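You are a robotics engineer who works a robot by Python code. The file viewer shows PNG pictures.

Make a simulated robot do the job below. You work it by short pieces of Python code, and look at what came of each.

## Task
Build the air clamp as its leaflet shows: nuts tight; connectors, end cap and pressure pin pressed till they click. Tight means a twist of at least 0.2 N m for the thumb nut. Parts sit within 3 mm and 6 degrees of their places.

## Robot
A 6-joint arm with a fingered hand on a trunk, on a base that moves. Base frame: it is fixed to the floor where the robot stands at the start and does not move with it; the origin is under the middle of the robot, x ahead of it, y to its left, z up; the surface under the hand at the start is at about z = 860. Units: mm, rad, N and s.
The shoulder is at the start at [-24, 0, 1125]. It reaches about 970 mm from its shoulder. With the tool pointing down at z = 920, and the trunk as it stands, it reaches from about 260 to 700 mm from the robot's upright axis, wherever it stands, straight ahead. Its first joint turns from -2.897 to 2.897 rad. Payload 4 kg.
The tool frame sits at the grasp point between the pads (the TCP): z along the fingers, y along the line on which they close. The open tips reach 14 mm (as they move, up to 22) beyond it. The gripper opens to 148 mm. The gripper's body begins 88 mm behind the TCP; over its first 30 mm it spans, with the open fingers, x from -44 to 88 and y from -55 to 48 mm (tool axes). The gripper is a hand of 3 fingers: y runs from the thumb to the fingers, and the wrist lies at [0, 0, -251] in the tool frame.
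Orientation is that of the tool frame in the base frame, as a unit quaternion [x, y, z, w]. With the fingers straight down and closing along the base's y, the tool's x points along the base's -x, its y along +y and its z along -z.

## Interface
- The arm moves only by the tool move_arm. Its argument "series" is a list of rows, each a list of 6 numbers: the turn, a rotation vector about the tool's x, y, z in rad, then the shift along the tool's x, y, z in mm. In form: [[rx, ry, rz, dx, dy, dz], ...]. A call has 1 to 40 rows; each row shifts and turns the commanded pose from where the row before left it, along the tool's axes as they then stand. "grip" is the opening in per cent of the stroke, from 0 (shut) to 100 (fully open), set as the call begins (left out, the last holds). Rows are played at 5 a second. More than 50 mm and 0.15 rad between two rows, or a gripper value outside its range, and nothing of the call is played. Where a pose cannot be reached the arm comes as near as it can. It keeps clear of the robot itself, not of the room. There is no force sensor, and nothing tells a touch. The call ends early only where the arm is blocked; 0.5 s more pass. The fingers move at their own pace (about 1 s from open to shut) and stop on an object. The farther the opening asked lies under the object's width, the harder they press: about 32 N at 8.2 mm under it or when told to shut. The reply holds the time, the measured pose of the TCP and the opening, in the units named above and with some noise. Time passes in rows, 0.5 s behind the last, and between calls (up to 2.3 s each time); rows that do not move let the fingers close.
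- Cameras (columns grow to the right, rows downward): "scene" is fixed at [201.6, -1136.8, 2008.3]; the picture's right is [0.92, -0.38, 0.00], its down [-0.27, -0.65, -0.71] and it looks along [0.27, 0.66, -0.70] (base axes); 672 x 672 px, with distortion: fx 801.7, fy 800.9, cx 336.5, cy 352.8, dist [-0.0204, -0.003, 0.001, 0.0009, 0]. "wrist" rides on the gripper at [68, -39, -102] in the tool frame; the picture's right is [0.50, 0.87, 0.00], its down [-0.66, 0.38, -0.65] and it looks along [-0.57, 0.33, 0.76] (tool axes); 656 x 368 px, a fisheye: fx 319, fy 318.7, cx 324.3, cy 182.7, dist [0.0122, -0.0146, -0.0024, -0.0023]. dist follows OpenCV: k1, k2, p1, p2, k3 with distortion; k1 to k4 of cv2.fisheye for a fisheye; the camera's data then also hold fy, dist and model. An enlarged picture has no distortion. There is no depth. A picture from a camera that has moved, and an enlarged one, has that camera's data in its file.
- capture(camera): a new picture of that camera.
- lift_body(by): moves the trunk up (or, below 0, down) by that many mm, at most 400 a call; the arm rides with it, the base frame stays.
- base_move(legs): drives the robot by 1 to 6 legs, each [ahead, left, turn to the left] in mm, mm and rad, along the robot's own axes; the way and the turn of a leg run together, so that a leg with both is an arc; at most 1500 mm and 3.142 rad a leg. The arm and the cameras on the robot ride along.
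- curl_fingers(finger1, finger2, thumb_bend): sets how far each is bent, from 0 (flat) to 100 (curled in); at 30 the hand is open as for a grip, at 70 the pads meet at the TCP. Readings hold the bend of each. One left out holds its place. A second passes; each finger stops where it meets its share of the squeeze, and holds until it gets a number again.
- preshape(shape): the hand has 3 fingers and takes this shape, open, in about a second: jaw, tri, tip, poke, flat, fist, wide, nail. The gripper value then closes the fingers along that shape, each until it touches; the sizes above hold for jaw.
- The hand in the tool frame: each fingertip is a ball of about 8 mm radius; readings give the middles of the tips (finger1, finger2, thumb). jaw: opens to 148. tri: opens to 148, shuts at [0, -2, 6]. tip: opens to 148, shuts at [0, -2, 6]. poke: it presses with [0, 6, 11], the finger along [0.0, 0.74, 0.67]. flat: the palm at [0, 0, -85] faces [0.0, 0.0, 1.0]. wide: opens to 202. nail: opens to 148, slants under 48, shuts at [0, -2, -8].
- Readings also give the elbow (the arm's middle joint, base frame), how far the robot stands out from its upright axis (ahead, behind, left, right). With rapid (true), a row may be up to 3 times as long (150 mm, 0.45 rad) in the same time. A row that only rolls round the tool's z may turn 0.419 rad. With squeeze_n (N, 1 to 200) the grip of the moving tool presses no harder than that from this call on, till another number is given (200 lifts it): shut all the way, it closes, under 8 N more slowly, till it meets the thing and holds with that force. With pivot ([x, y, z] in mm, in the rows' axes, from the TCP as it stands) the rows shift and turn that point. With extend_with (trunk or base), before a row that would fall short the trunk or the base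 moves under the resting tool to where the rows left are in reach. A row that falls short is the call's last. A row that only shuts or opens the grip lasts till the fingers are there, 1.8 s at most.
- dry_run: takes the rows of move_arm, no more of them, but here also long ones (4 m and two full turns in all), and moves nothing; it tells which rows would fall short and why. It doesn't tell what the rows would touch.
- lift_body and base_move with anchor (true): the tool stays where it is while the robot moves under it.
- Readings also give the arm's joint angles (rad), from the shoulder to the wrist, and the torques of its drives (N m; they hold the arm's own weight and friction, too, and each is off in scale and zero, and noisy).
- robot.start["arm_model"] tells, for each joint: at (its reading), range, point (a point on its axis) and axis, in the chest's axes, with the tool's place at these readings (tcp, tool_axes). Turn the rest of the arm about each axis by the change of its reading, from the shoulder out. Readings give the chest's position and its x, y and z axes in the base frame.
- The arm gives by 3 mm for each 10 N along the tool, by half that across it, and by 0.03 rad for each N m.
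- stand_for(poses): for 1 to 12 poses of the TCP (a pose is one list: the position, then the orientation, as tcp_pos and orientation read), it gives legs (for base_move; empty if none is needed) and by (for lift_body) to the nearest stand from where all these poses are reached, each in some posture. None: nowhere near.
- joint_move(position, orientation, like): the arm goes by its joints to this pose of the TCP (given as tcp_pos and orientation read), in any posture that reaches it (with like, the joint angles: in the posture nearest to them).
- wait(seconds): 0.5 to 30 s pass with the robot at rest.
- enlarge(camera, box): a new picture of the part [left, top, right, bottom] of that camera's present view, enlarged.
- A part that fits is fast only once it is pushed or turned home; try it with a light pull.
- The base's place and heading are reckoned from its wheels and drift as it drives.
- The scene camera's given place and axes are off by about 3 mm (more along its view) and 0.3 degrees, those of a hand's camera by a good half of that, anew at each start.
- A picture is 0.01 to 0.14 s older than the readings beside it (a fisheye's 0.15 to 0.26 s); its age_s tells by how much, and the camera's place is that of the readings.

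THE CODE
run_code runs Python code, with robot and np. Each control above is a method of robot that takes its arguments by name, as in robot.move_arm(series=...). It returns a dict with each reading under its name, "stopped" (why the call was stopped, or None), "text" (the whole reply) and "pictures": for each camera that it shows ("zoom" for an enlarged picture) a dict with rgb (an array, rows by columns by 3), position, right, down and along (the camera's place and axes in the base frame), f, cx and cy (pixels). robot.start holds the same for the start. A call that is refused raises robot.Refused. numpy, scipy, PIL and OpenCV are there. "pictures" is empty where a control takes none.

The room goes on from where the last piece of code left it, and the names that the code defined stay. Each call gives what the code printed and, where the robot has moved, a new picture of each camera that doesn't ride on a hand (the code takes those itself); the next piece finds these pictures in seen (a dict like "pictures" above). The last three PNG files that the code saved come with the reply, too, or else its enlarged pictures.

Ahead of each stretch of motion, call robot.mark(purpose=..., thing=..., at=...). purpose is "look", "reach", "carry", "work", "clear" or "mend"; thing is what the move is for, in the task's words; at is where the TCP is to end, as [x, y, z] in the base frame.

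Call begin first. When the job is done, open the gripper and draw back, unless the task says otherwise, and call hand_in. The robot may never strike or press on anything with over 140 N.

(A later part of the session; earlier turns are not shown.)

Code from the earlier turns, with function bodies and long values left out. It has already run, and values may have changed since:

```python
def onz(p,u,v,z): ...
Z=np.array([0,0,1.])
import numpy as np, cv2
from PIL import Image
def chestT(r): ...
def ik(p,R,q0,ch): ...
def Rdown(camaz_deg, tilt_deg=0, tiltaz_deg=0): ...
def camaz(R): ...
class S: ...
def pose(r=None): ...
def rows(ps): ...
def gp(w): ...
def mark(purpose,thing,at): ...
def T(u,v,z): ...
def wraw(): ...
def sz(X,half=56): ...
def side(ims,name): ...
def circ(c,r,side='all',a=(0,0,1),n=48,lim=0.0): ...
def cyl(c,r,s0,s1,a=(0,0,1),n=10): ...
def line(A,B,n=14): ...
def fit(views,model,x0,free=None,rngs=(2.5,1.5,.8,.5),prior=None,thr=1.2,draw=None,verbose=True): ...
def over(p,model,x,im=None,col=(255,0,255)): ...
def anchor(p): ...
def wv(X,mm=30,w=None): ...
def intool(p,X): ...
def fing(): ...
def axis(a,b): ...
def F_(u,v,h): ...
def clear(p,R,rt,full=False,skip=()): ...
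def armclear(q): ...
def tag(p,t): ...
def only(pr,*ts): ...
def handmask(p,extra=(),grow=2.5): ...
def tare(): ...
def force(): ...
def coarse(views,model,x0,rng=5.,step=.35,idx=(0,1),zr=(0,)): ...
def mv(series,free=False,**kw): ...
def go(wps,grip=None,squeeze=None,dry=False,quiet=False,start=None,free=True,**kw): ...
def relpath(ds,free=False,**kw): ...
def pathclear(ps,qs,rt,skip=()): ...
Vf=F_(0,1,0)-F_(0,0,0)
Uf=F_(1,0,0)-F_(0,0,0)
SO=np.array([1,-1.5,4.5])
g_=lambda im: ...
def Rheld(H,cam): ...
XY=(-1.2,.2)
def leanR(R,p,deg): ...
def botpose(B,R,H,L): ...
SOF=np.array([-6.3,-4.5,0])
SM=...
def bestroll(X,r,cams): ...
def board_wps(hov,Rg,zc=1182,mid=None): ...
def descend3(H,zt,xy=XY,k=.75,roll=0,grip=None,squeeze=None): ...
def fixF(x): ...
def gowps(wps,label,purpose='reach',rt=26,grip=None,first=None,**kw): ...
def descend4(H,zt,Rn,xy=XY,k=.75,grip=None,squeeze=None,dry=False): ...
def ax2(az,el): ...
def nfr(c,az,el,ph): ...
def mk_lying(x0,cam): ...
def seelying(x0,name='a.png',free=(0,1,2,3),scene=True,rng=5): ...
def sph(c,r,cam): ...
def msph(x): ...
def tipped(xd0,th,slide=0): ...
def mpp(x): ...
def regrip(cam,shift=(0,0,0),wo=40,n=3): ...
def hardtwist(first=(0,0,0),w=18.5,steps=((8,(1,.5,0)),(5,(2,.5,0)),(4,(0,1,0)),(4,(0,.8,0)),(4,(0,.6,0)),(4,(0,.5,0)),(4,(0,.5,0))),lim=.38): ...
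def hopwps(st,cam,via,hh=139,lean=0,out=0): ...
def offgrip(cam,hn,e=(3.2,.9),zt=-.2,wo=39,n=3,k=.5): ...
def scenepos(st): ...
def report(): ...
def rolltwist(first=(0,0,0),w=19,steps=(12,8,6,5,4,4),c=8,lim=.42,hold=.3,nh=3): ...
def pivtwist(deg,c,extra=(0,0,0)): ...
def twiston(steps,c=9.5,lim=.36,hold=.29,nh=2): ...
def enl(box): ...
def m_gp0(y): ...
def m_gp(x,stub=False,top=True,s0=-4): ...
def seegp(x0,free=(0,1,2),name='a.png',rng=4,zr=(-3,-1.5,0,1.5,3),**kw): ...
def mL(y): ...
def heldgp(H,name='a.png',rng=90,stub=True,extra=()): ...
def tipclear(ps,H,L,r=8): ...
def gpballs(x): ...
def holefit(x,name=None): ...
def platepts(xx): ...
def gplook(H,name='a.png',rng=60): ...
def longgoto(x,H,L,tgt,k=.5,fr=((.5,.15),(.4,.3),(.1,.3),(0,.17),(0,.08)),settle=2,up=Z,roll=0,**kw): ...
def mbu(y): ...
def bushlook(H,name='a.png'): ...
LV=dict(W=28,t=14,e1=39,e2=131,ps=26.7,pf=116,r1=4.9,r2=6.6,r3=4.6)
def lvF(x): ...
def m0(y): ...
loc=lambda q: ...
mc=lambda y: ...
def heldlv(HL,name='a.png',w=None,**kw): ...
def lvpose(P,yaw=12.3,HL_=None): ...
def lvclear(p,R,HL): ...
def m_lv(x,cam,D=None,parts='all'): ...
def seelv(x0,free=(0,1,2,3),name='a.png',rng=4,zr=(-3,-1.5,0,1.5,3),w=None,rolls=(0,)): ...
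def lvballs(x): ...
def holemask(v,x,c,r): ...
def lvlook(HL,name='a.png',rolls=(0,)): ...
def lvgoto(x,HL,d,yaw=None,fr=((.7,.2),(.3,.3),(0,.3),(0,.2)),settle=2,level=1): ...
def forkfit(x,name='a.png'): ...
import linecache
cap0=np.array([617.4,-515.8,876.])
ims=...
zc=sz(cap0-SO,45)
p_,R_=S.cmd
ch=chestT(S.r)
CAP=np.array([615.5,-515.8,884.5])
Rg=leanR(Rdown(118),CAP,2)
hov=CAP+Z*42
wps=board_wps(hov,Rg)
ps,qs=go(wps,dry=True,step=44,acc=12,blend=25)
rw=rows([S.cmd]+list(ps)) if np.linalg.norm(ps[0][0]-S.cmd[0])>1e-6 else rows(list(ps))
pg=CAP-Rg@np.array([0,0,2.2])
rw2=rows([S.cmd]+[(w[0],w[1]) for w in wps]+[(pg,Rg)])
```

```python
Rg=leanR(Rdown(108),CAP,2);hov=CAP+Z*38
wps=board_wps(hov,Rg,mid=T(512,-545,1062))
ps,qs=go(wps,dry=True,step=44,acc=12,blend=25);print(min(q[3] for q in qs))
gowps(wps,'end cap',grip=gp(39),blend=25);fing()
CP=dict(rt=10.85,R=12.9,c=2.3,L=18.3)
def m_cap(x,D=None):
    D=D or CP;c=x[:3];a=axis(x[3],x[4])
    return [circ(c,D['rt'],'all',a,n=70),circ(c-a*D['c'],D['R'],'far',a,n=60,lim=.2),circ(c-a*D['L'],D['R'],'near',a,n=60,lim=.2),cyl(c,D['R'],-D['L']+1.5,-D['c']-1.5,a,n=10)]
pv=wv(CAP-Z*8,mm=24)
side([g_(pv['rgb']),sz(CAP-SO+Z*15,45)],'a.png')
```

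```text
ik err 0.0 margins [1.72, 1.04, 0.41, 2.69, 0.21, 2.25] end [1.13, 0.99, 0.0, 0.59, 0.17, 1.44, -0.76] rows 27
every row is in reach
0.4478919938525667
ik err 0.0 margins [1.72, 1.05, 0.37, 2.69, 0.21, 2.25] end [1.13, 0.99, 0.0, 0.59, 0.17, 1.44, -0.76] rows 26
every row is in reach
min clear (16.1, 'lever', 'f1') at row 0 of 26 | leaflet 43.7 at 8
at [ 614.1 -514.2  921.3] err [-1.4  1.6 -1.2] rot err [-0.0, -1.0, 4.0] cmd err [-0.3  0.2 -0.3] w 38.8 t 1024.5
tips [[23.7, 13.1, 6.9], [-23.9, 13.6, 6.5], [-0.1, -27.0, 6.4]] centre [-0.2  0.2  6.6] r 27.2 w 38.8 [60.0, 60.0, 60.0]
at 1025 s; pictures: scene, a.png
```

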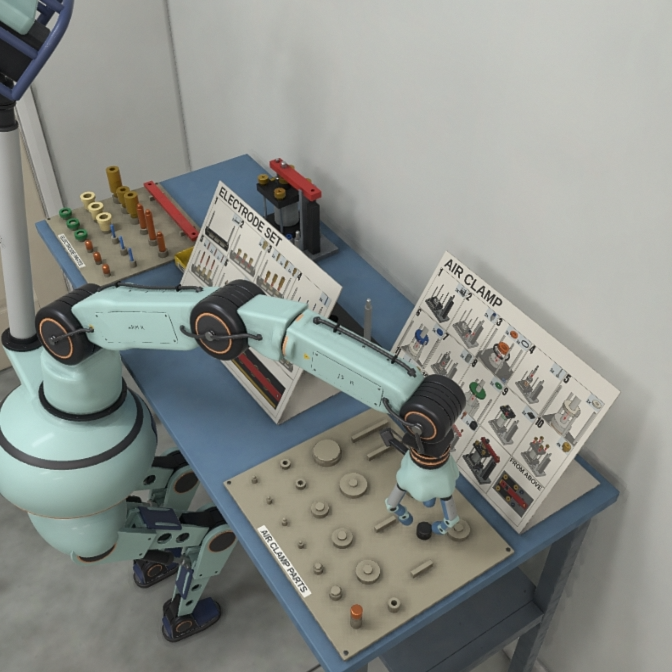

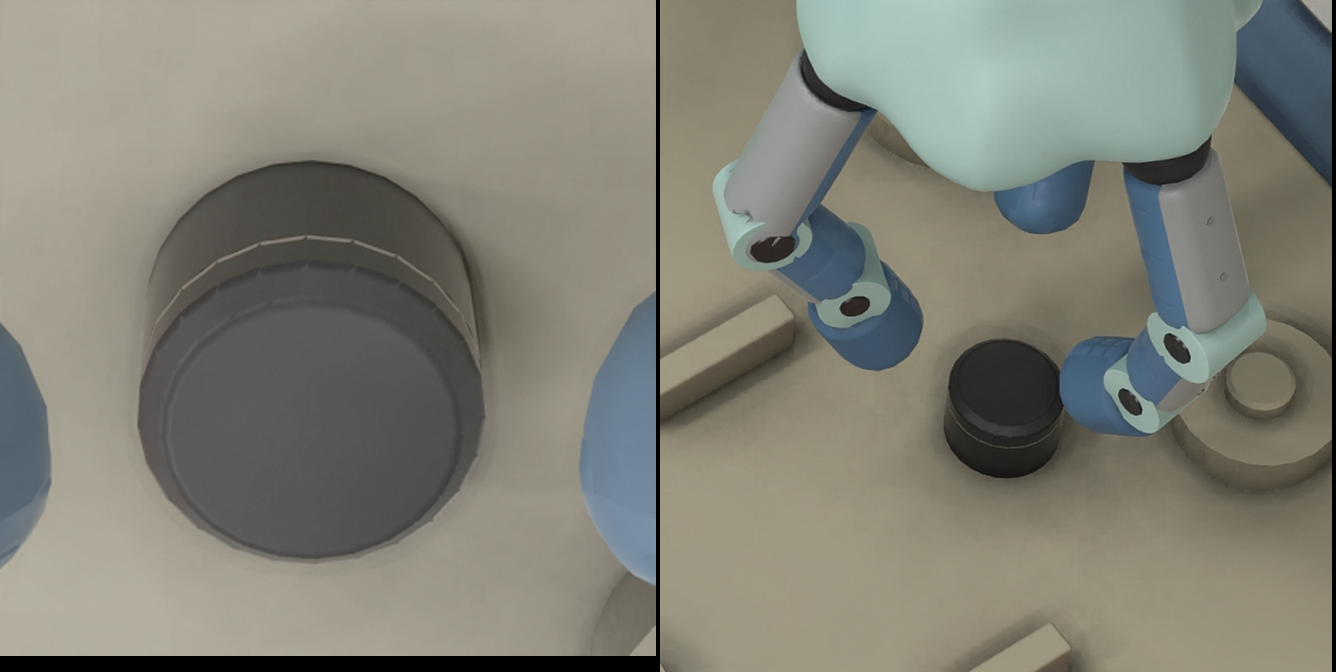

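```python
def m_capD(x): return m_cap(x,dict(rt=x[5],R=x[6],c=x[7],L=x[8]))+[circ(x[:3]-axis(x[3],x[4])*x[7],x[6],'near',axis(x[3],x[4]),n=60,lim=.2),circ(x[:3]-axis(x[3],x[4])*x[9],x[6],'near',axis(x[3],x[4]),n=60,lim=.3)]
x0=coarse([pv],m_cap,np.r_[CAP,0,0],rng=4,step=.3,zr=(-3,-1.5,0,1.5,3))
xd=fit([pv],m_capD,np.r_[x0,10.85,12.9,2.1,18.3,6.3],free=(0,1,5,6,7,8,9),rngs=(1,.6,.4,.3))
print(intool(pv,xd[:3]))
side([g_(over(pv,m_capD,xd))],'a.png')
```

```text
fit [616.15, -518.6, 884.5, 0.0, 0.0, 10.7, 12.9, 2.66, 18.2, 6.32] sd [0.01, 0.01, 0.01, 0.01, 0.03, 0.05, 0.04] n 210 / 210 inl 200 med 0.036
[-3.09  2.   37.35]
at 1025 s; pictures: a.png
```

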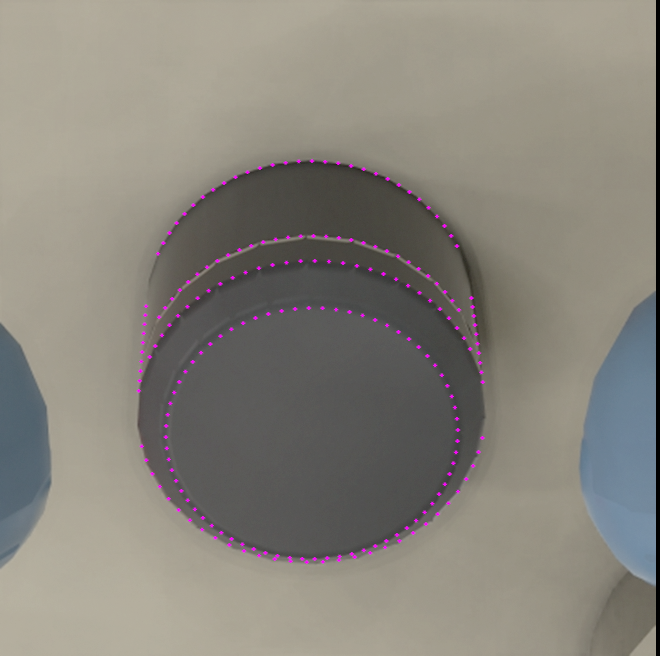

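```python
CP=dict(rt=10.7,R=12.9,c=2.66,L=18.2,s=6.32)
def m_cap(x,D=None):
    D=D or CP;c=x[:3];a=axis(x[3],x[4])
    return [circ(c,D['rt'],'all',a,n=70),circ(c-a*D['c'],D['R'],'far',a,n=60,lim=.2),circ(c-a*D['c'],D['R'],'near',a,n=60,lim=.2),circ(c-a*D['s'],D['R'],'near',a,n=60,lim=.3),circ(c-a*D['L'],D['R'],'near',a,n=60,lim=.2),cyl(c,D['R'],-D['L']+1.5,-D['c']-1.5,a,n=10)]
def seecap(X,free=(0,1,2),ax=(0,0),rng=3,name='a.png',extra=(),w=None):
    pv=handmask(wv(X-Z*8,mm=22,w=w),extra,grow=-1)
    x=coarse([pv],m_cap,np.r_[X,ax],rng=rng,step=.3,zr=(-3,-1.5,0,1.5,3));x=fit([pv],m_cap,x,free=free,rngs=(1,.6,.4,.3))
    H=(intool(pv,x[:3]),pv['Rt'].T@axis(x[3],x[4]));print('in tool',H[0],H[1].round(3).tolist(),'t',S.r['time'])
    if name: side([g_(over(pv,m_cap,x))],name)
    return H,pv,x
print(XY)
H=(intool(pv,xd[:3]),pv['Rt'].T@Z)
mark('reach','end cap',xd[:3]+Z*3)
descend3(H,3.4,xy=(-1.2,.6),k=.6);print(pose()[0],(pose()[0]-S.cmd[0]).round(1))
H,pv,x=seecap(xd[:3]);fing()
```

```text
(-1.2, 0.2)
[ 617.  -516.3  887.6] [ 0.8  1.5 -0.5]
fit [615.55, -517.4, 885.08, 0.0, 0.0] sd [0.02, 0.04, 0.06] n 208 / 210 inl 192 med 0.037
in tool [-1.31 -1.27  2.52] [-0.023, 0.027, -0.999] t 1026.4
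tips [[23.7, 13.1, 6.9], [-23.9, 13.6, 6.5], [-0.1, -27.0, 6.4]] centre [-0.2  0.2  6.6] r 27.2 w 38.8 [60.0, 60.0, 60.0]
at 1026 s; pictures: scene, a.png
```

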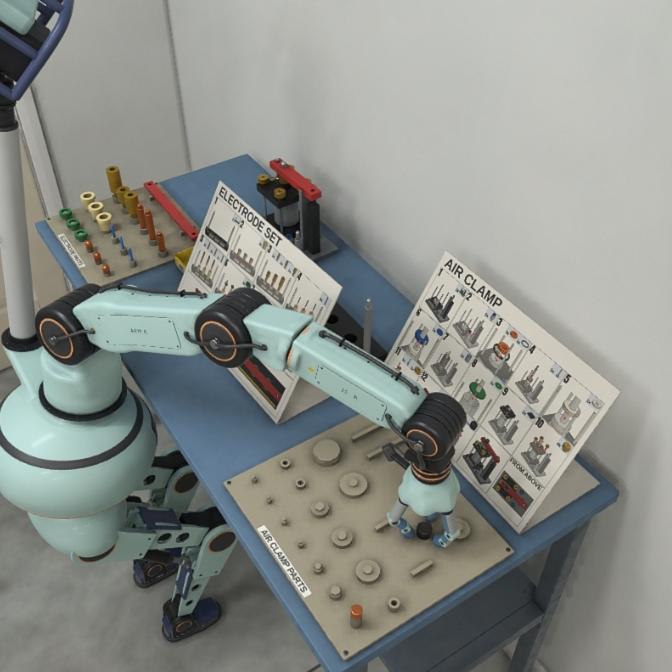

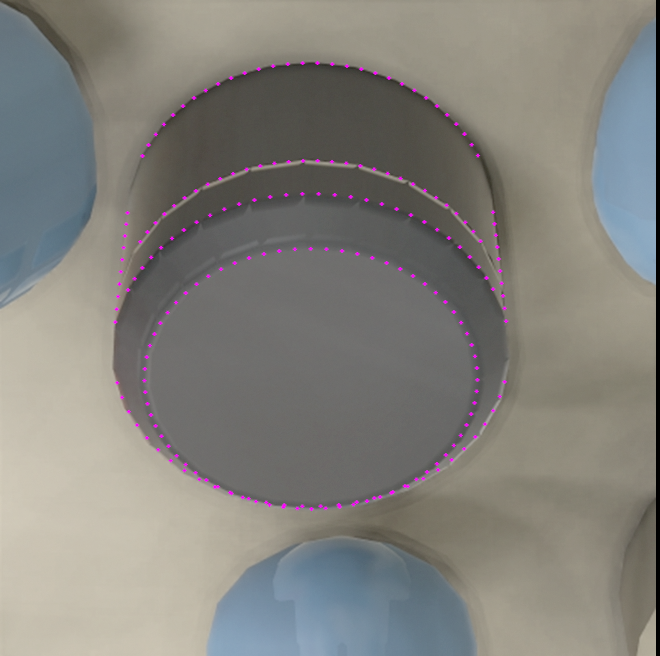

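```python
tare();mark('reach','end cap',pose()[0]+pose()[1]@[0,-1.3,.8])
mv([[0,0,0,0,-1.3,.8]]+[[0]*6]*3,grip=gp(19),squeeze_n=9);fing();force()
H,pv,x=seecap(x[:3],free=range(5));print(S.r['time'])
```

```text
tips [[15.7, 9.3, 4.3], [-15.8, 9.1, 4.6], [0.2, -19.4, 5.4]] centre [ 0.  -0.8  4.8] r 18.6 w 24.2 [65.0, 65.0, 63.0]
force on hand [-0.1  0.3  0.1] moment [-0.07 -0.1  -0.02]
fit [616.67, -518.22, 885.37, 7.6, 1.8] sd [0.04, 0.09, 0.13, 3.7, 2.42] n 113 / 210 inl 109 med 0.053
in tool [-1.36  0.84  0.88] [-0.019, 0.037, -0.999] t 1027.5
1027.5
at 1028 s; pictures: scene, a.png
```

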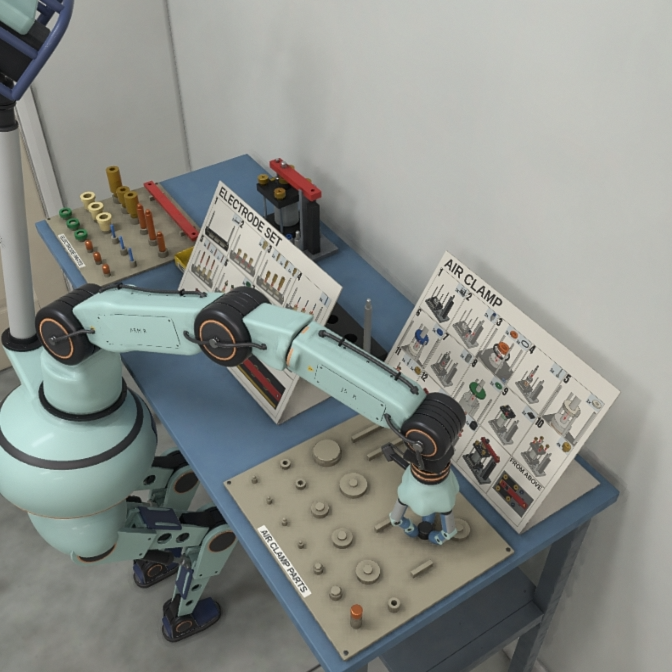

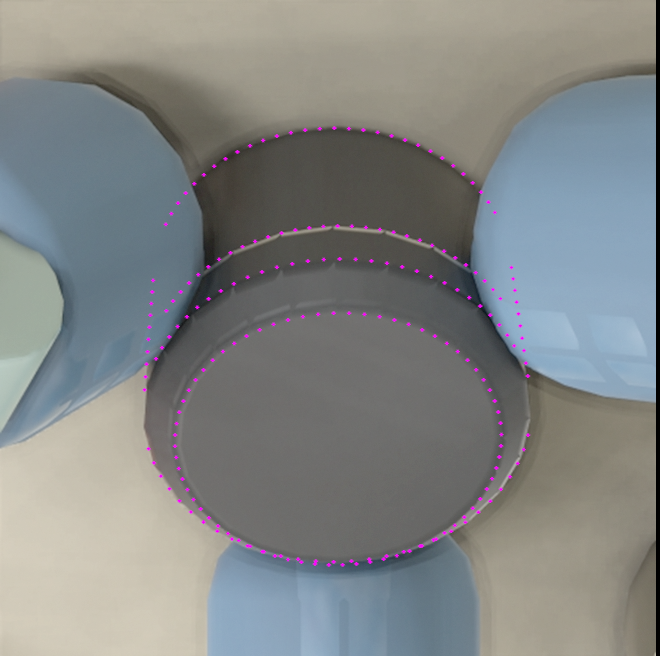

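```python
Lc=18.2
for cam in (92,102,112):
    R=Rheld(H,cam);p,_=botpose(F_(0,0,146.6),R,H,Lc);print(cam,clear(p,R,18.6,True,('rod',))[:4],clear(p,R,27,True,('rod',))[:3])
Rt=Rheld(H,102);pt,_=botpose(F_(-2,-5,177),Rt,H,Lc);print(pt)
p_,R_=S.cmd
wps=[(p_+Z*40,R_),(T(510,-540,1065),Rdown(107)),(T(552,-320,1186),Rdown(106)),(T(615,60,1184),Rdown(104)),(pt+Z*26-Uf*38-Vf*22,Rt),(pt,Rt)]
ps,qs=go(wps,dry=True,step=44,acc=12,blend=25);pathclear(ps,qs,19);print([(round(float(q[3]),2),armclear(q)) for q in qs])
print(tipclear(ps[-8:],H,Lc,13))
```

```text
92 [(4.0, 'lever', 'th'), (5.0, 'lever', 'f2'), (5.9, 'lever', 'f1'), (7.3, 'gpin', 'th')] [(5.6, 'lever', 'f2'), (6.2, 'lever', 'th'), (9.7, 'gpin', 'th')]
102 [(4.6, 'lever', 'th'), (4.8, 'lever', 'f2'), (5.3, 'lever', 'f1'), (10.5, 'gpin', 'th')] [(5.1, 'lever', 'f2'), (7.9, 'lever', 'th'), (8.9, 'lever', 'f1')]
112 [(4.7, 'lever', 'f1'), (5.1, 'lever', 'f2'), (5.1, 'lever', 'th'), (7.7, 'gpin', 'f1')] [(5.7, 'lever', 'f2'), (7.2, 'lever', 'f1'), (9.4, 'lever', 'th')]
[ 705.19  370.96 1089.52]
ik err 0.0 margins [1.73, 1.05, 0.56, 2.69, 0.36, 2.07] end [-0.45, 0.54, 0.0, 0.81, -0.12, 1.62, 0.93] rows 28
every row is in reach
min clear (25.7, 'rod', 'f1') at row 28 of 28 | leaflet 45.6 at 18
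[(0.67, 145.3), (0.64, 147.4), (0.6, 151.5), (0.64, 159.2), (0.72, 168.0), (0.75, 176.3), (0.78, 186.1), (0.91, 160.8), (1.01, 139.0), (1.09, 123.9), (1.14, 94.4), (1.18, 67.5), (1.21, 51.7), (1.29, 47.1), (1.36, 47.3), (1.42, 46.4), (1.46, 46.9), (1.48, 46.6), (1.49, 45.6), (1.48, 46.2), (1.46, 48.3), (1.42, 50.7), (1.36, 57.7), (1.29, 73.0), (1.2, 95.3), (1.08, 126.5), (0.96, 149.5), (0.86, 130.5), (0.81, 119.6)]
[([619, 62], 1161, (99, '')), ([642, 96], 1148, (99, '')), ([666, 128], 1133, (99, '')), ([690, 161], 1118, (88.7, 'post')), ([714, 193], 1103, (62.2, 'lever')), ([737, 215], 1088, (36.2, 'rod')), ([754, 225], 1076, (15.2, 'rod')), ([762, 231], 1070, (6.3, 'rod'))]
at 1028 s; pictures: scene
```

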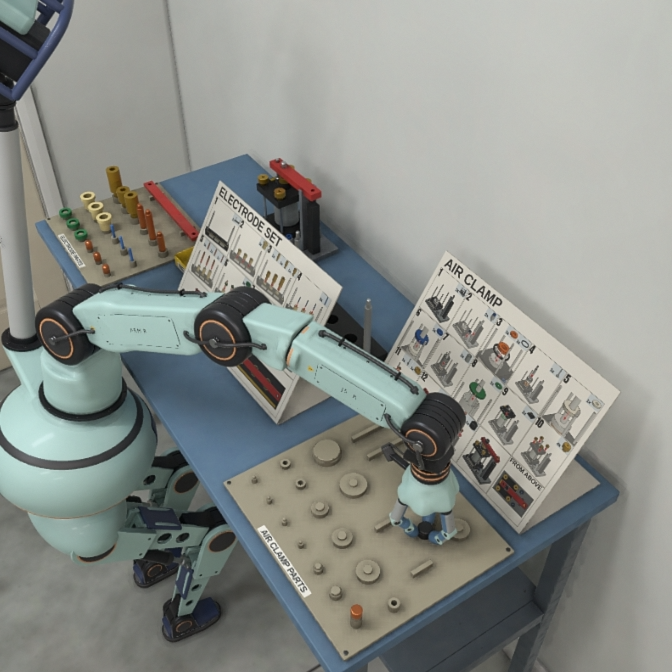

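```python
wps[0]=(p_+Z*48,R_)
gowps(wps,'end cap','carry',rt=19,step=44,acc=12,blend=25);fing()
p0_,R0_=pose();a_=R0_@H[1];H,pv,x=seecap(p0_+R0_@H[0],free=range(5),ax=(a_[0]/a_[2]*1000,a_[1]/a_[2]*1000),name=None)
side([g_(over(pv,m_cap,x)),wv(F_(0,5,155),mm=34),sz(F_(0,0,165)-SO+SOF,30)],'a.png')
```

```text
ik err 0.0 margins [1.73, 1.05, 0.55, 2.69, 0.36, 2.07] end [-0.45, 0.54, 0.0, 0.81, -0.12, 1.62, 0.93] rows 28
every row is in reach
min clear (25.7, 'rod', 'f1') at row 28 of 28 | leaflet 45.6 at 18
at [ 705.5  370.6 1088.6] err [ 0.3 -0.4 -0.9] rot err [-3.0, 3.0, 5.0] cmd err [-0.1  0.1  0. ] w 24.6 t 1033.6
tips [[14.2, 7.9, 5.0], [-17.5, 8.9, 5.0], [-0.3, -18.0, 4.5]] centre [-1.9 -0.1  4.8] r 18.0 w 24.6 [66.0, 64.0, 63.0]
fit [706.14, 368.09, 1088.56, -12.72, -4.48] sd [0.05, 0.14, 0.19, 7.31, 4.06] n 94 / 210 inl 90 med 0.070
in tool [-2.26  1.18  0.03] [-0.03, 0.025, -0.999] t 1034.1
at 1034 s; pictures: scene, a.png
```

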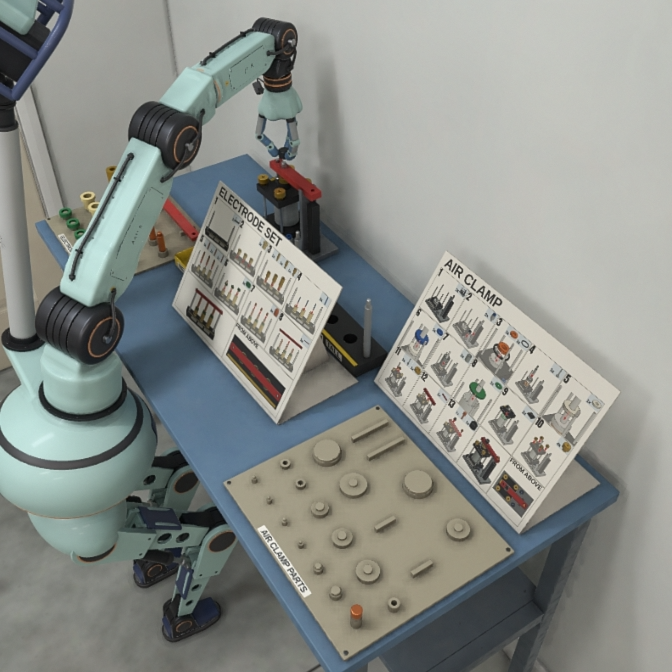

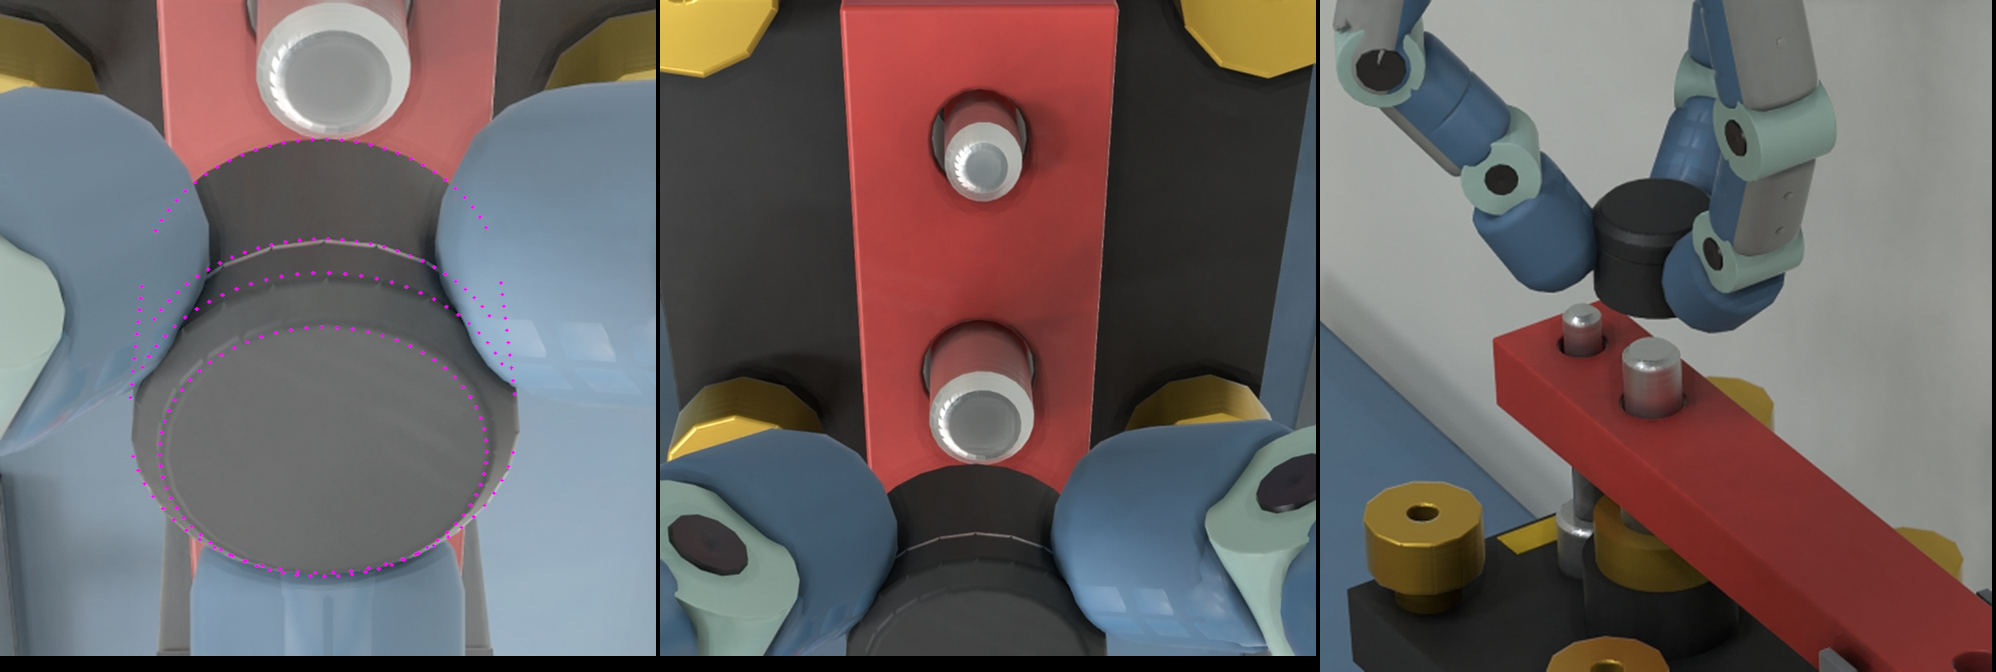

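```python
xcap=x.copy()
def capballs(x): a=axis(x[3],x[4]);return [(x[:3]-a*s+8*np.array([np.cos(t),np.sin(t),0]),6.5) for s in (4,9,14) for t in np.arange(0,6.28,.5)]+[(x[:3]-a*4,7),(x[:3]-a*13,7)]
def m_top(x,cam=None):
    # x: lever big hole top centre, yaw ; rod top offset (x[4],x[5],h x[6]) ; pin top offset (x[7],x[8],h x[9])
    G,a=fixF(np.r_[x[:4],0,0]);w=LV['W']/2
    o=[only(line(G(s*w,37,-.3),G(s*w,-8,-.3),40),'L') for s in (1,-1)]+[only(circ(G(0,LV['ps'],-.3),LV['r1'],'near',n=28,lim=-.2),'L'),only(circ(G(0,0,-.3),LV['r2'],'near',n=36,lim=-.2),'L')]
    o+=[only(circ(G(x[4],x[5],x[6]-1.45),5.95,'all',n=50),'R'),only(circ(G(x[4],x[5],x[6]),4.5,'all',n=40),'R'),only(circ(G(x[7],x[8]+26.7,x[9]-1.5),3.95,'all',n=40),'P')]
    return o
def seetop(extra=(),w=None,name='a.png',x0=None):
    w=w or wraw();x0=np.r_[706,375,1040,12.3,0,0,11.6,0,0,7.1] if x0 is None else x0.copy();G,_=fixF(np.r_[x0[:4],0,0])
    vs=[handmask(tag(wv(G(0,14,0),mm=27,w=w),'L'),extra,grow=1),handmask(tag(wv(G(0,0,10),mm=11,w=w),'R'),extra,grow=0),handmask(tag(wv(G(0,26.7,6),mm=9,w=w),'P'),extra,grow=0)]
    x1=coarse(vs,m_top,x0,rng=3,step=.3,zr=(-3,-2,-1,0,1,2,3));y=fit(vs,m_top,x1,free=(0,1,2,3,4,5,7,8),rngs=(1,.6,.4,.3),prior=lambda y:[(y[3]-12.3)*.5,y[4]*.2,y[5]*.2,y[7]*.2,y[8]*.2])
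    if name: side([cv2.resize(over(v,m_top,y),(560,560)) for v in vs],name)
    G,_=fixF(np.r_[y[:4],0,0]);return y,G(y[4],y[5],y[6])
y,RT=seetop(capballs(xcap));print(RT,'cap bottom - rod top',xcap[:3]-axis(*xcap[3:5])*Lc-RT)
```

```text
fit [706.04, 375.15, 1040.01, 12.36, 0.13, -0.49, 11.6, 0.31, -0.16, 7.1] sd [0.01, 0.03, 0.05, 0.02, 0.01, 0.02, 0.02, 0.03] n 246 / 242 inl 241 med 0.028
[ 706.27  374.69 1051.61] cap bottom - rod top [ 0.1  -6.52 18.75]
at 1034 s; pictures: a.png
```

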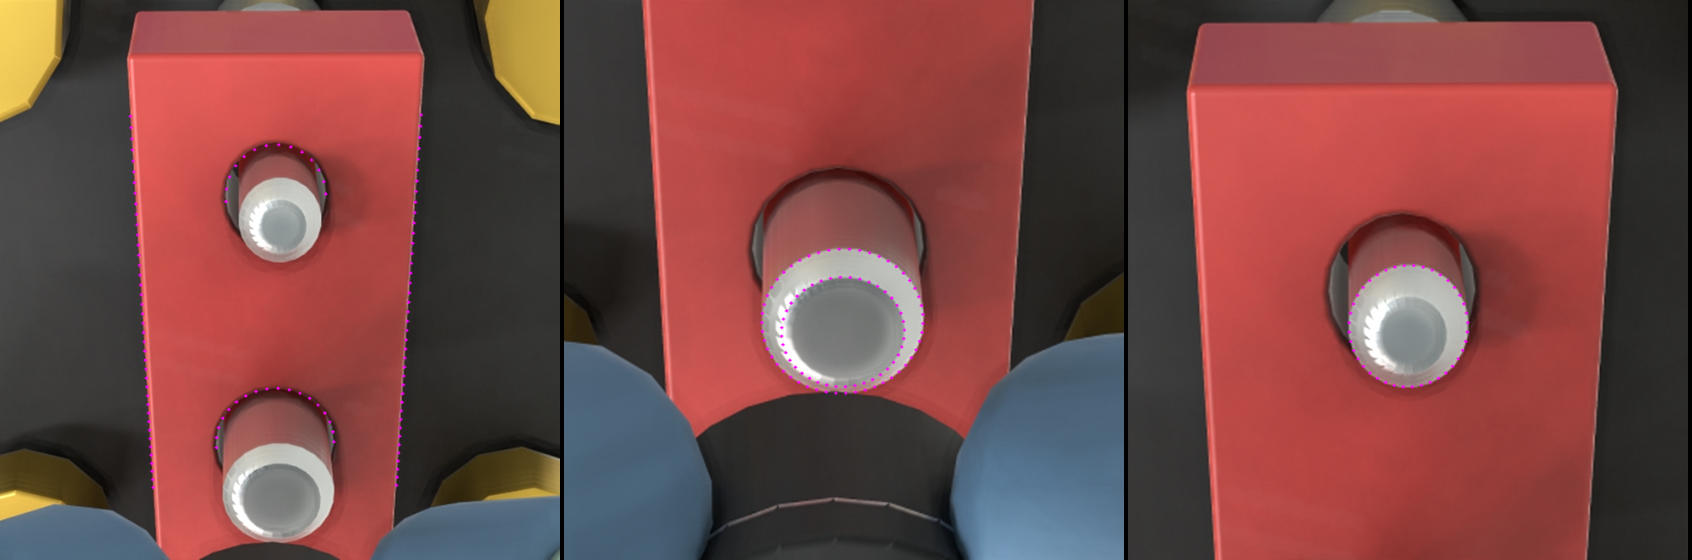

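```python
mark('carry','end cap',S.cmd[0]+[0,6.5,-16.8])
longgoto(xcap,H,Lc,RT+Z*2,k=.4,fr=((.5,.2),(.4,.35),(.1,.3),(0,.15)))
def caplook(name='a.png'):
    global H,xcap,y,RT
    w=wraw();w_=anchor(dict(w));a_=w_['Rt']@H[1];H,pv,xcap=seecap(w_['tcp']+w_['Rt']@H[0],free=range(5),ax=(a_[0]/a_[2]*1000,a_[1]/a_[2]*1000),name=None,w=w,rng=2)
    G,_=fixF(np.r_[y[:4],0,0]);ex=capballs(xcap)
    vs=[handmask(tag(wv(G(0,18,0),mm=27,w=w),'L'),ex,grow=1),handmask(tag(wv(G(0,26.7,6),mm=9,w=w),'P'),ex,grow=0)]
    y1=coarse(vs,m_top,y,rng=2.5,step=.3,zr=(-2,-1,0,1,2));y=fit(vs,m_top,y1,free=(0,1,2,3),rngs=(1,.6,.4,.3),prior=lambda y:[(y[3]-12.36)*3])
    G,_=fixF(np.r_[y[:4],0,0]);RT=G(y[4],y[5],y[6]);B=xcap[:3]-axis(*xcap[3:5])*Lc
    print('cap rim - rod top',(B-RT).round(2),'gap to lever',round(B[2]-y[2],2),'tilt',xcap[3:5].round(0))
    if name: side([over(vs[0],m_top,y),g_(over(pv,m_cap,xcap)),sz(F_(0,0,156)-SO+SOF,22)],name)
caplook()
```

```text
at [706.9, 376.1, 1071.7] t 1035.4 err [ 1.4 -1.4 -0.7]
fit [707.32, 373.59, 1071.77, 0.43, -0.4] sd [0.04, 0.11, 0.15, 5.82, 3.01] n 96 / 210 inl 89 med 0.058
in tool [-2.26  1.18  0.03] [-0.031, 0.027, -0.999] t 1035.4
fit [706.28, 373.76, 1041.15, 12.36, 0.13, -0.49, 11.6, 0.31, -0.16, 7.1] sd [0.01, 0.02, 0.04, 0.01] n 119 / 152 inl 113 med 0.022
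cap rim - rod top [0.79 0.28 0.82] gap to lever 12.42 tilt [ 0. -0.]
at 1035 s; pictures: scene, a.png
```

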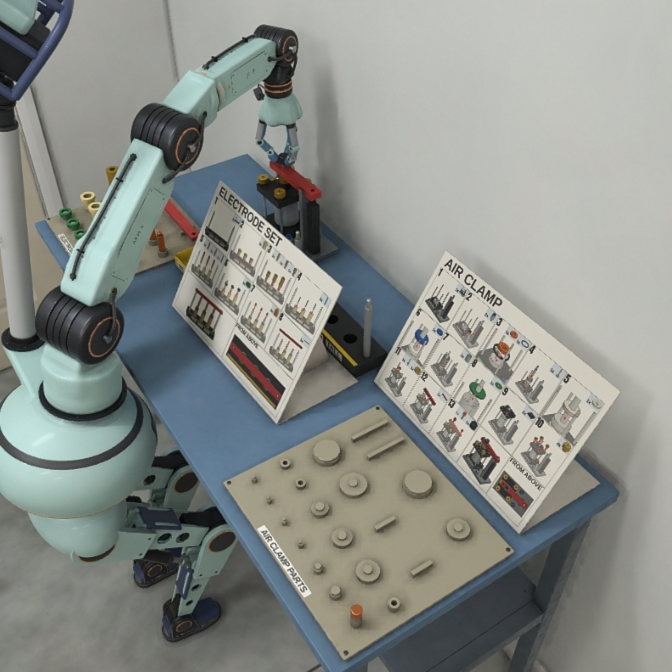

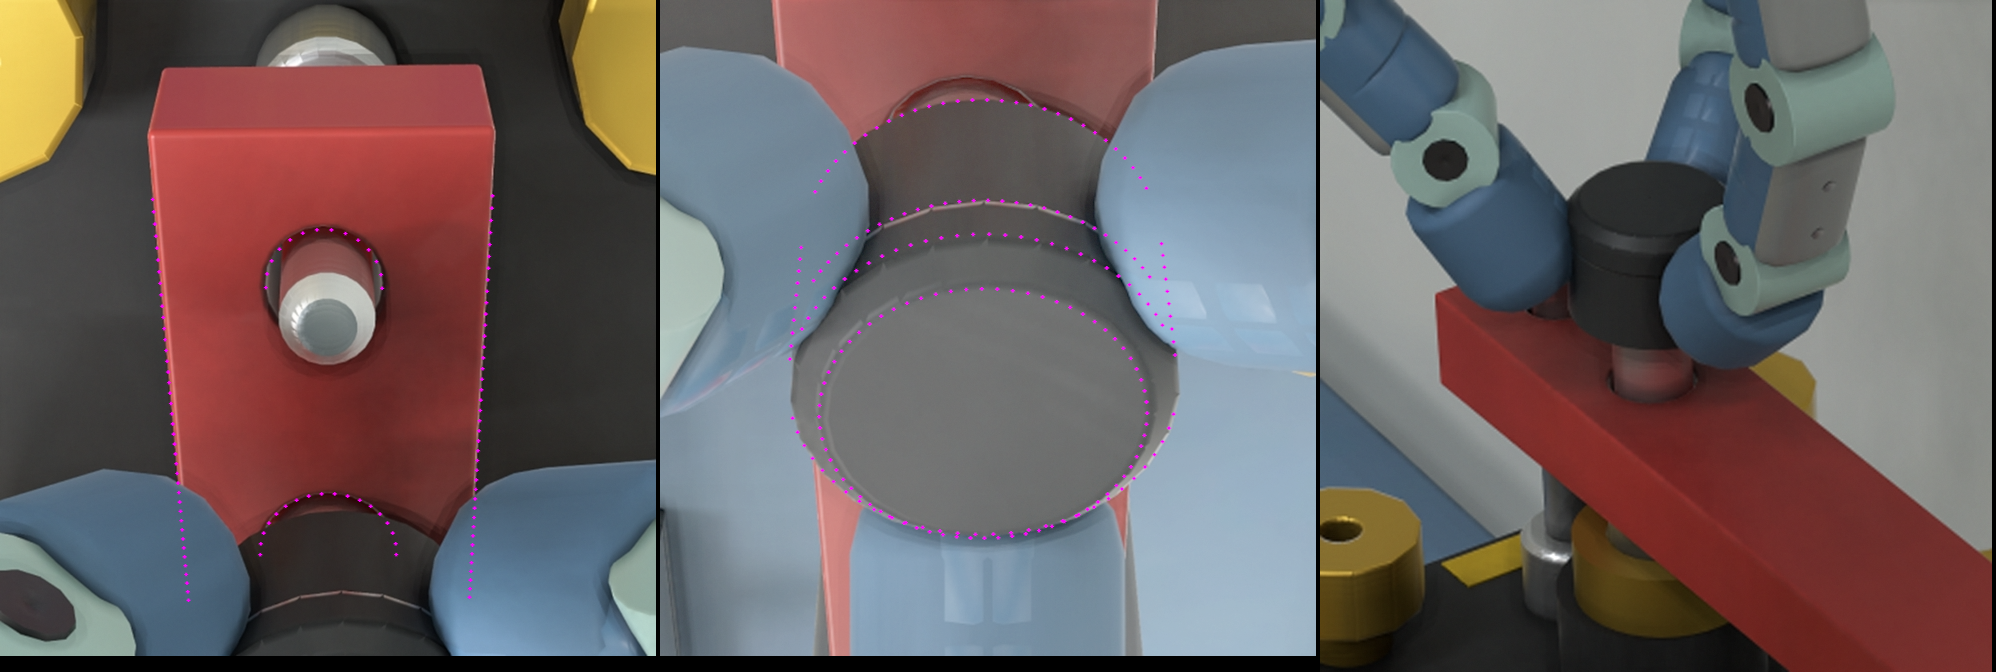

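```python
tare();mark('work','end cap',pose()[0]+[-.7,-.2,-9])
relpath([(-.5,-.3,-1.2),(0,-.1,-2.2),(0,0,-2.8),(0,0,-2.8),(0,0,0),(0,0,0)]);force();fing();caplook()
```

```text
at [706.2, 377.3, 1062.4] w 24.3 t 1036.7
force on hand [-0.3  0.2 -0.1] moment [ 0.03 -0.14 -0.02]
tips [[14.4, 9.3, 4.7], [-17.5, 8.9, 5.0], [-0.3, -18.0, 4.5]] centre [-1.4  0.2  4.7] r 18.3 w 24.3 [66.0, 64.0, 63.0]
fit [706.62, 374.78, 1062.64, -2.65, -4.82] sd [0.04, 0.11, 0.15, 5.22, 2.72] n 100 / 210 inl 94 med 0.057
in tool [-2.27  1.18 -0.14] [-0.034, 0.025, -0.999] t 1036.7
fit [706.75, 374.65, 1039.78, 12.36, 0.13, -0.49, 11.6, 0.31, -0.16, 7.1] sd [0.01, 0.02, 0.05, 0.01] n 96 / 152 inl 90 med 0.022
cap rim - rod top [-0.32  0.67 -6.94] gap to lever 4.66 tilt [-3. -5.]
at 1037 s; pictures: scene, a.png
```

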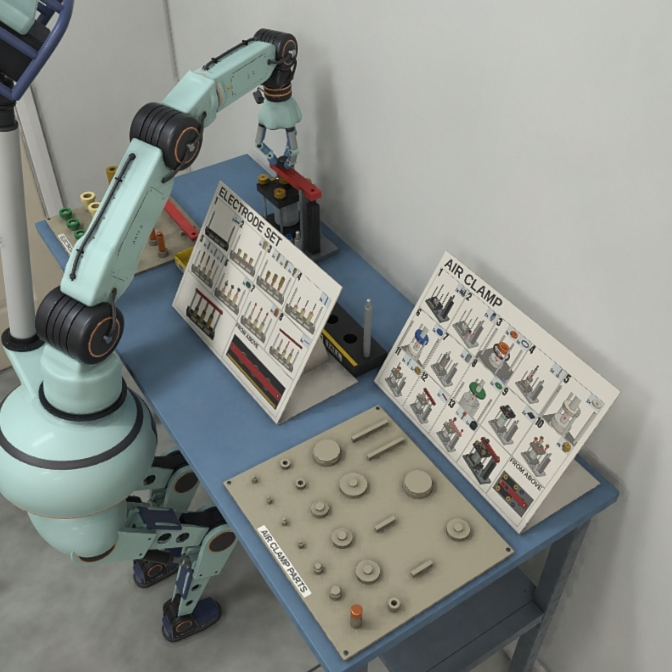

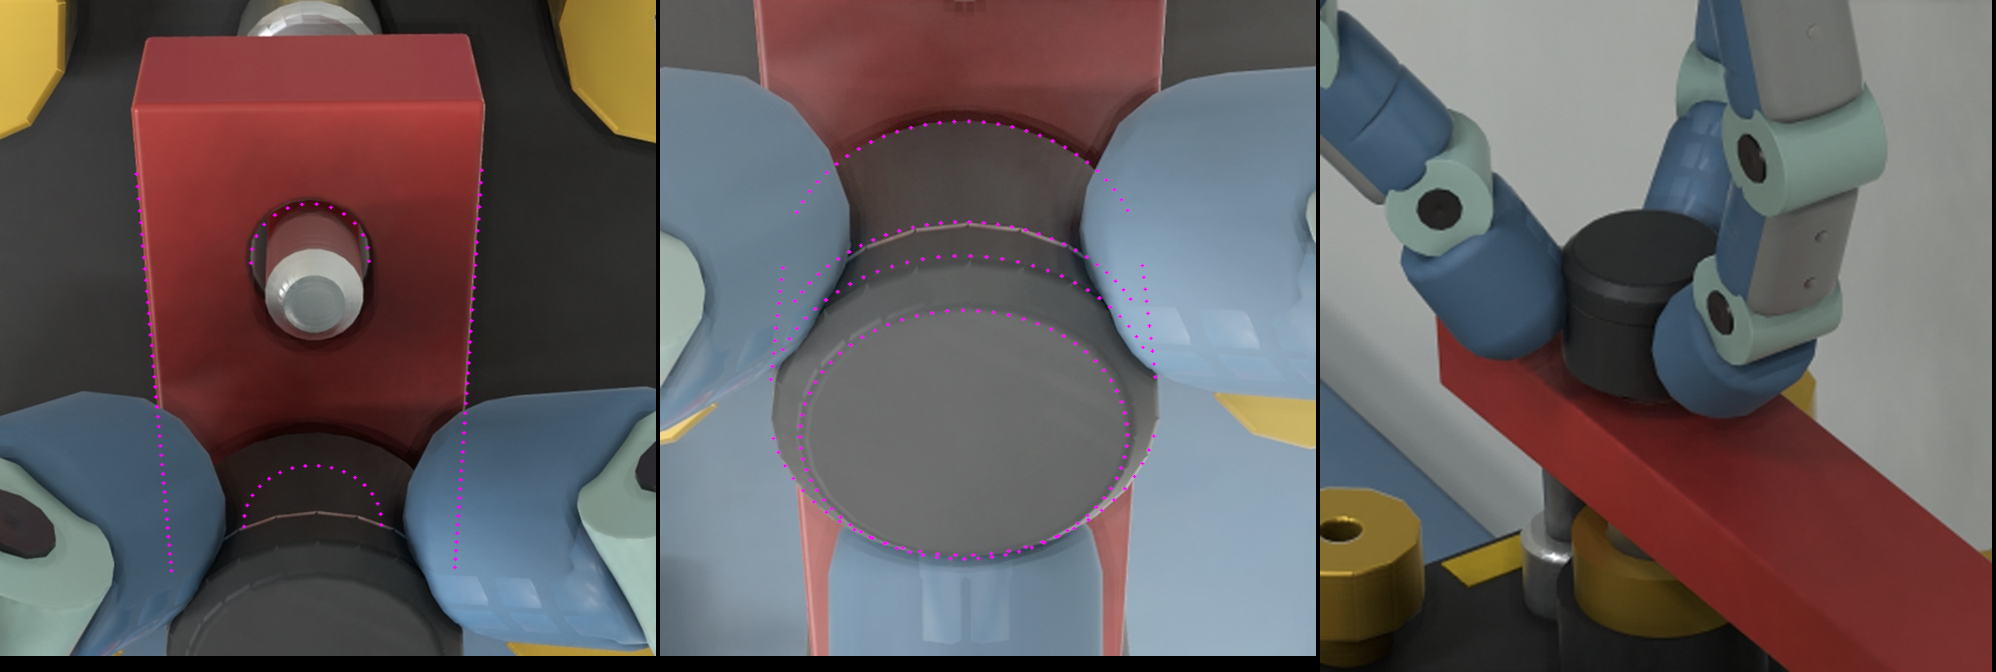

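```python
mark('work','end cap',pose()[0]+[0,-.3,-5])
mv([[0]*6]+[[0,0,0]+list(S.cmd[1].T@np.array(d)) for d in ((.1,-.3,-1.5),(0,-.1,-2),(0,0,-2),(0,0,0),(0,0,0))],grip=gp(19),squeeze_n=22)
print(pose()[0]);force();fing();caplook()
```

```text
[ 705.1  377.1 1057.4]
force on hand [-0.8  0.7  3. ] moment [ 0.03 -0.06  0.03]
tips [[13.8, 8.4, 4.0], [-15.7, 8.7, 5.4], [0.2, -17.2, 4.3]] centre [-1.  -0.1  4.6] r 17.1 w 24.2 [66.0, 65.0, 64.0]
fit [705.69, 374.55, 1059.1, -31.46, -2.2] sd [0.04, 0.12, 0.16, 6.39, 3.55] n 86 / 210 inl 80 med 0.060
in tool [-2.29  1.39 -1.59] [-0.043, -0.0, -0.999] t 1038.0
fit [705.54, 374.98, 1039.26, 12.36, 0.13, -0.49, 11.6, 0.31, -0.16, 7.1] sd [0.02, 0.06, 0.11, 0.02] n 94 / 152 inl 88 med 0.046
cap rim - rod top [ 0.49  0.07 -9.95] gap to lever 1.65 tilt [-31.  -2.]
at 1038 s; pictures: scene, a.png
```

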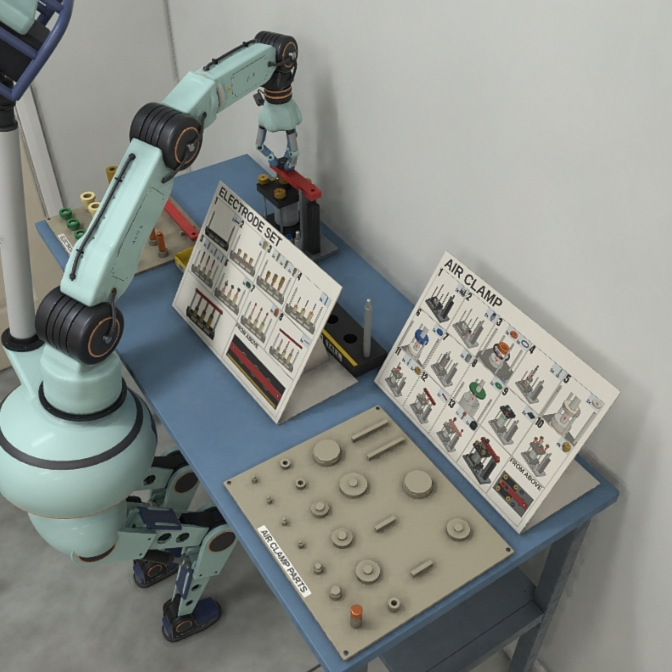

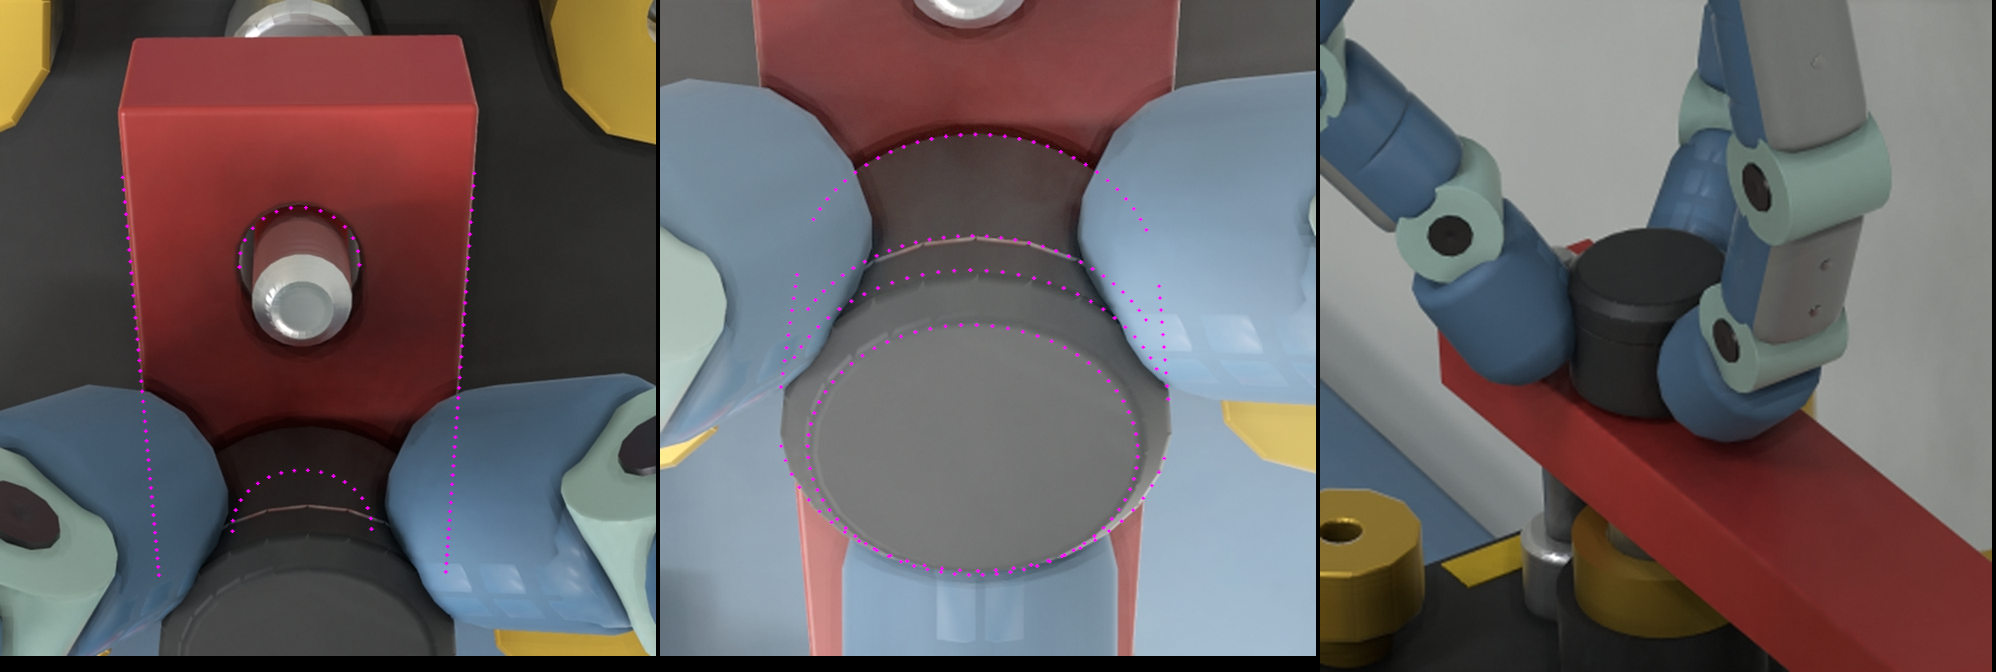

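```python
mark('work','end cap',pose()[0]+Z*22)
up=lambda ds:[[0,0,0]+list(S.cmd[1].T@np.array(d,float)) for d in ds]
mv([[0]*6]+up([(0,0,5),(0,0,10),(0,0,7)]),grip=gp(31),squeeze_n=10)
mv([[0]*6]*4,grip=0,squeeze_n=8);fing();print(pose()[0]);tare()
w=wraw();pv=wv(xcap[:3]+Z*3,mm=30,w=w)
side([g_(pv['rgb']),sz(F_(0,0,165)-SO+SOF,24)],'a.png');print(intool(pv,xcap[:3]))
```

```text
tips [[14.7, 7.5, 5.0], [-15.6, 8.3, 5.2], [-0.1, -19.2, 4.3]] centre [-0.7 -1.4  4.8] r 17.8 w 23.9 [65.0, 65.0, 63.0]
[ 706.1  376.9 1080.3]
[-1.75 -0.22 21.26]
at 1041 s; pictures: scene, a.png
```

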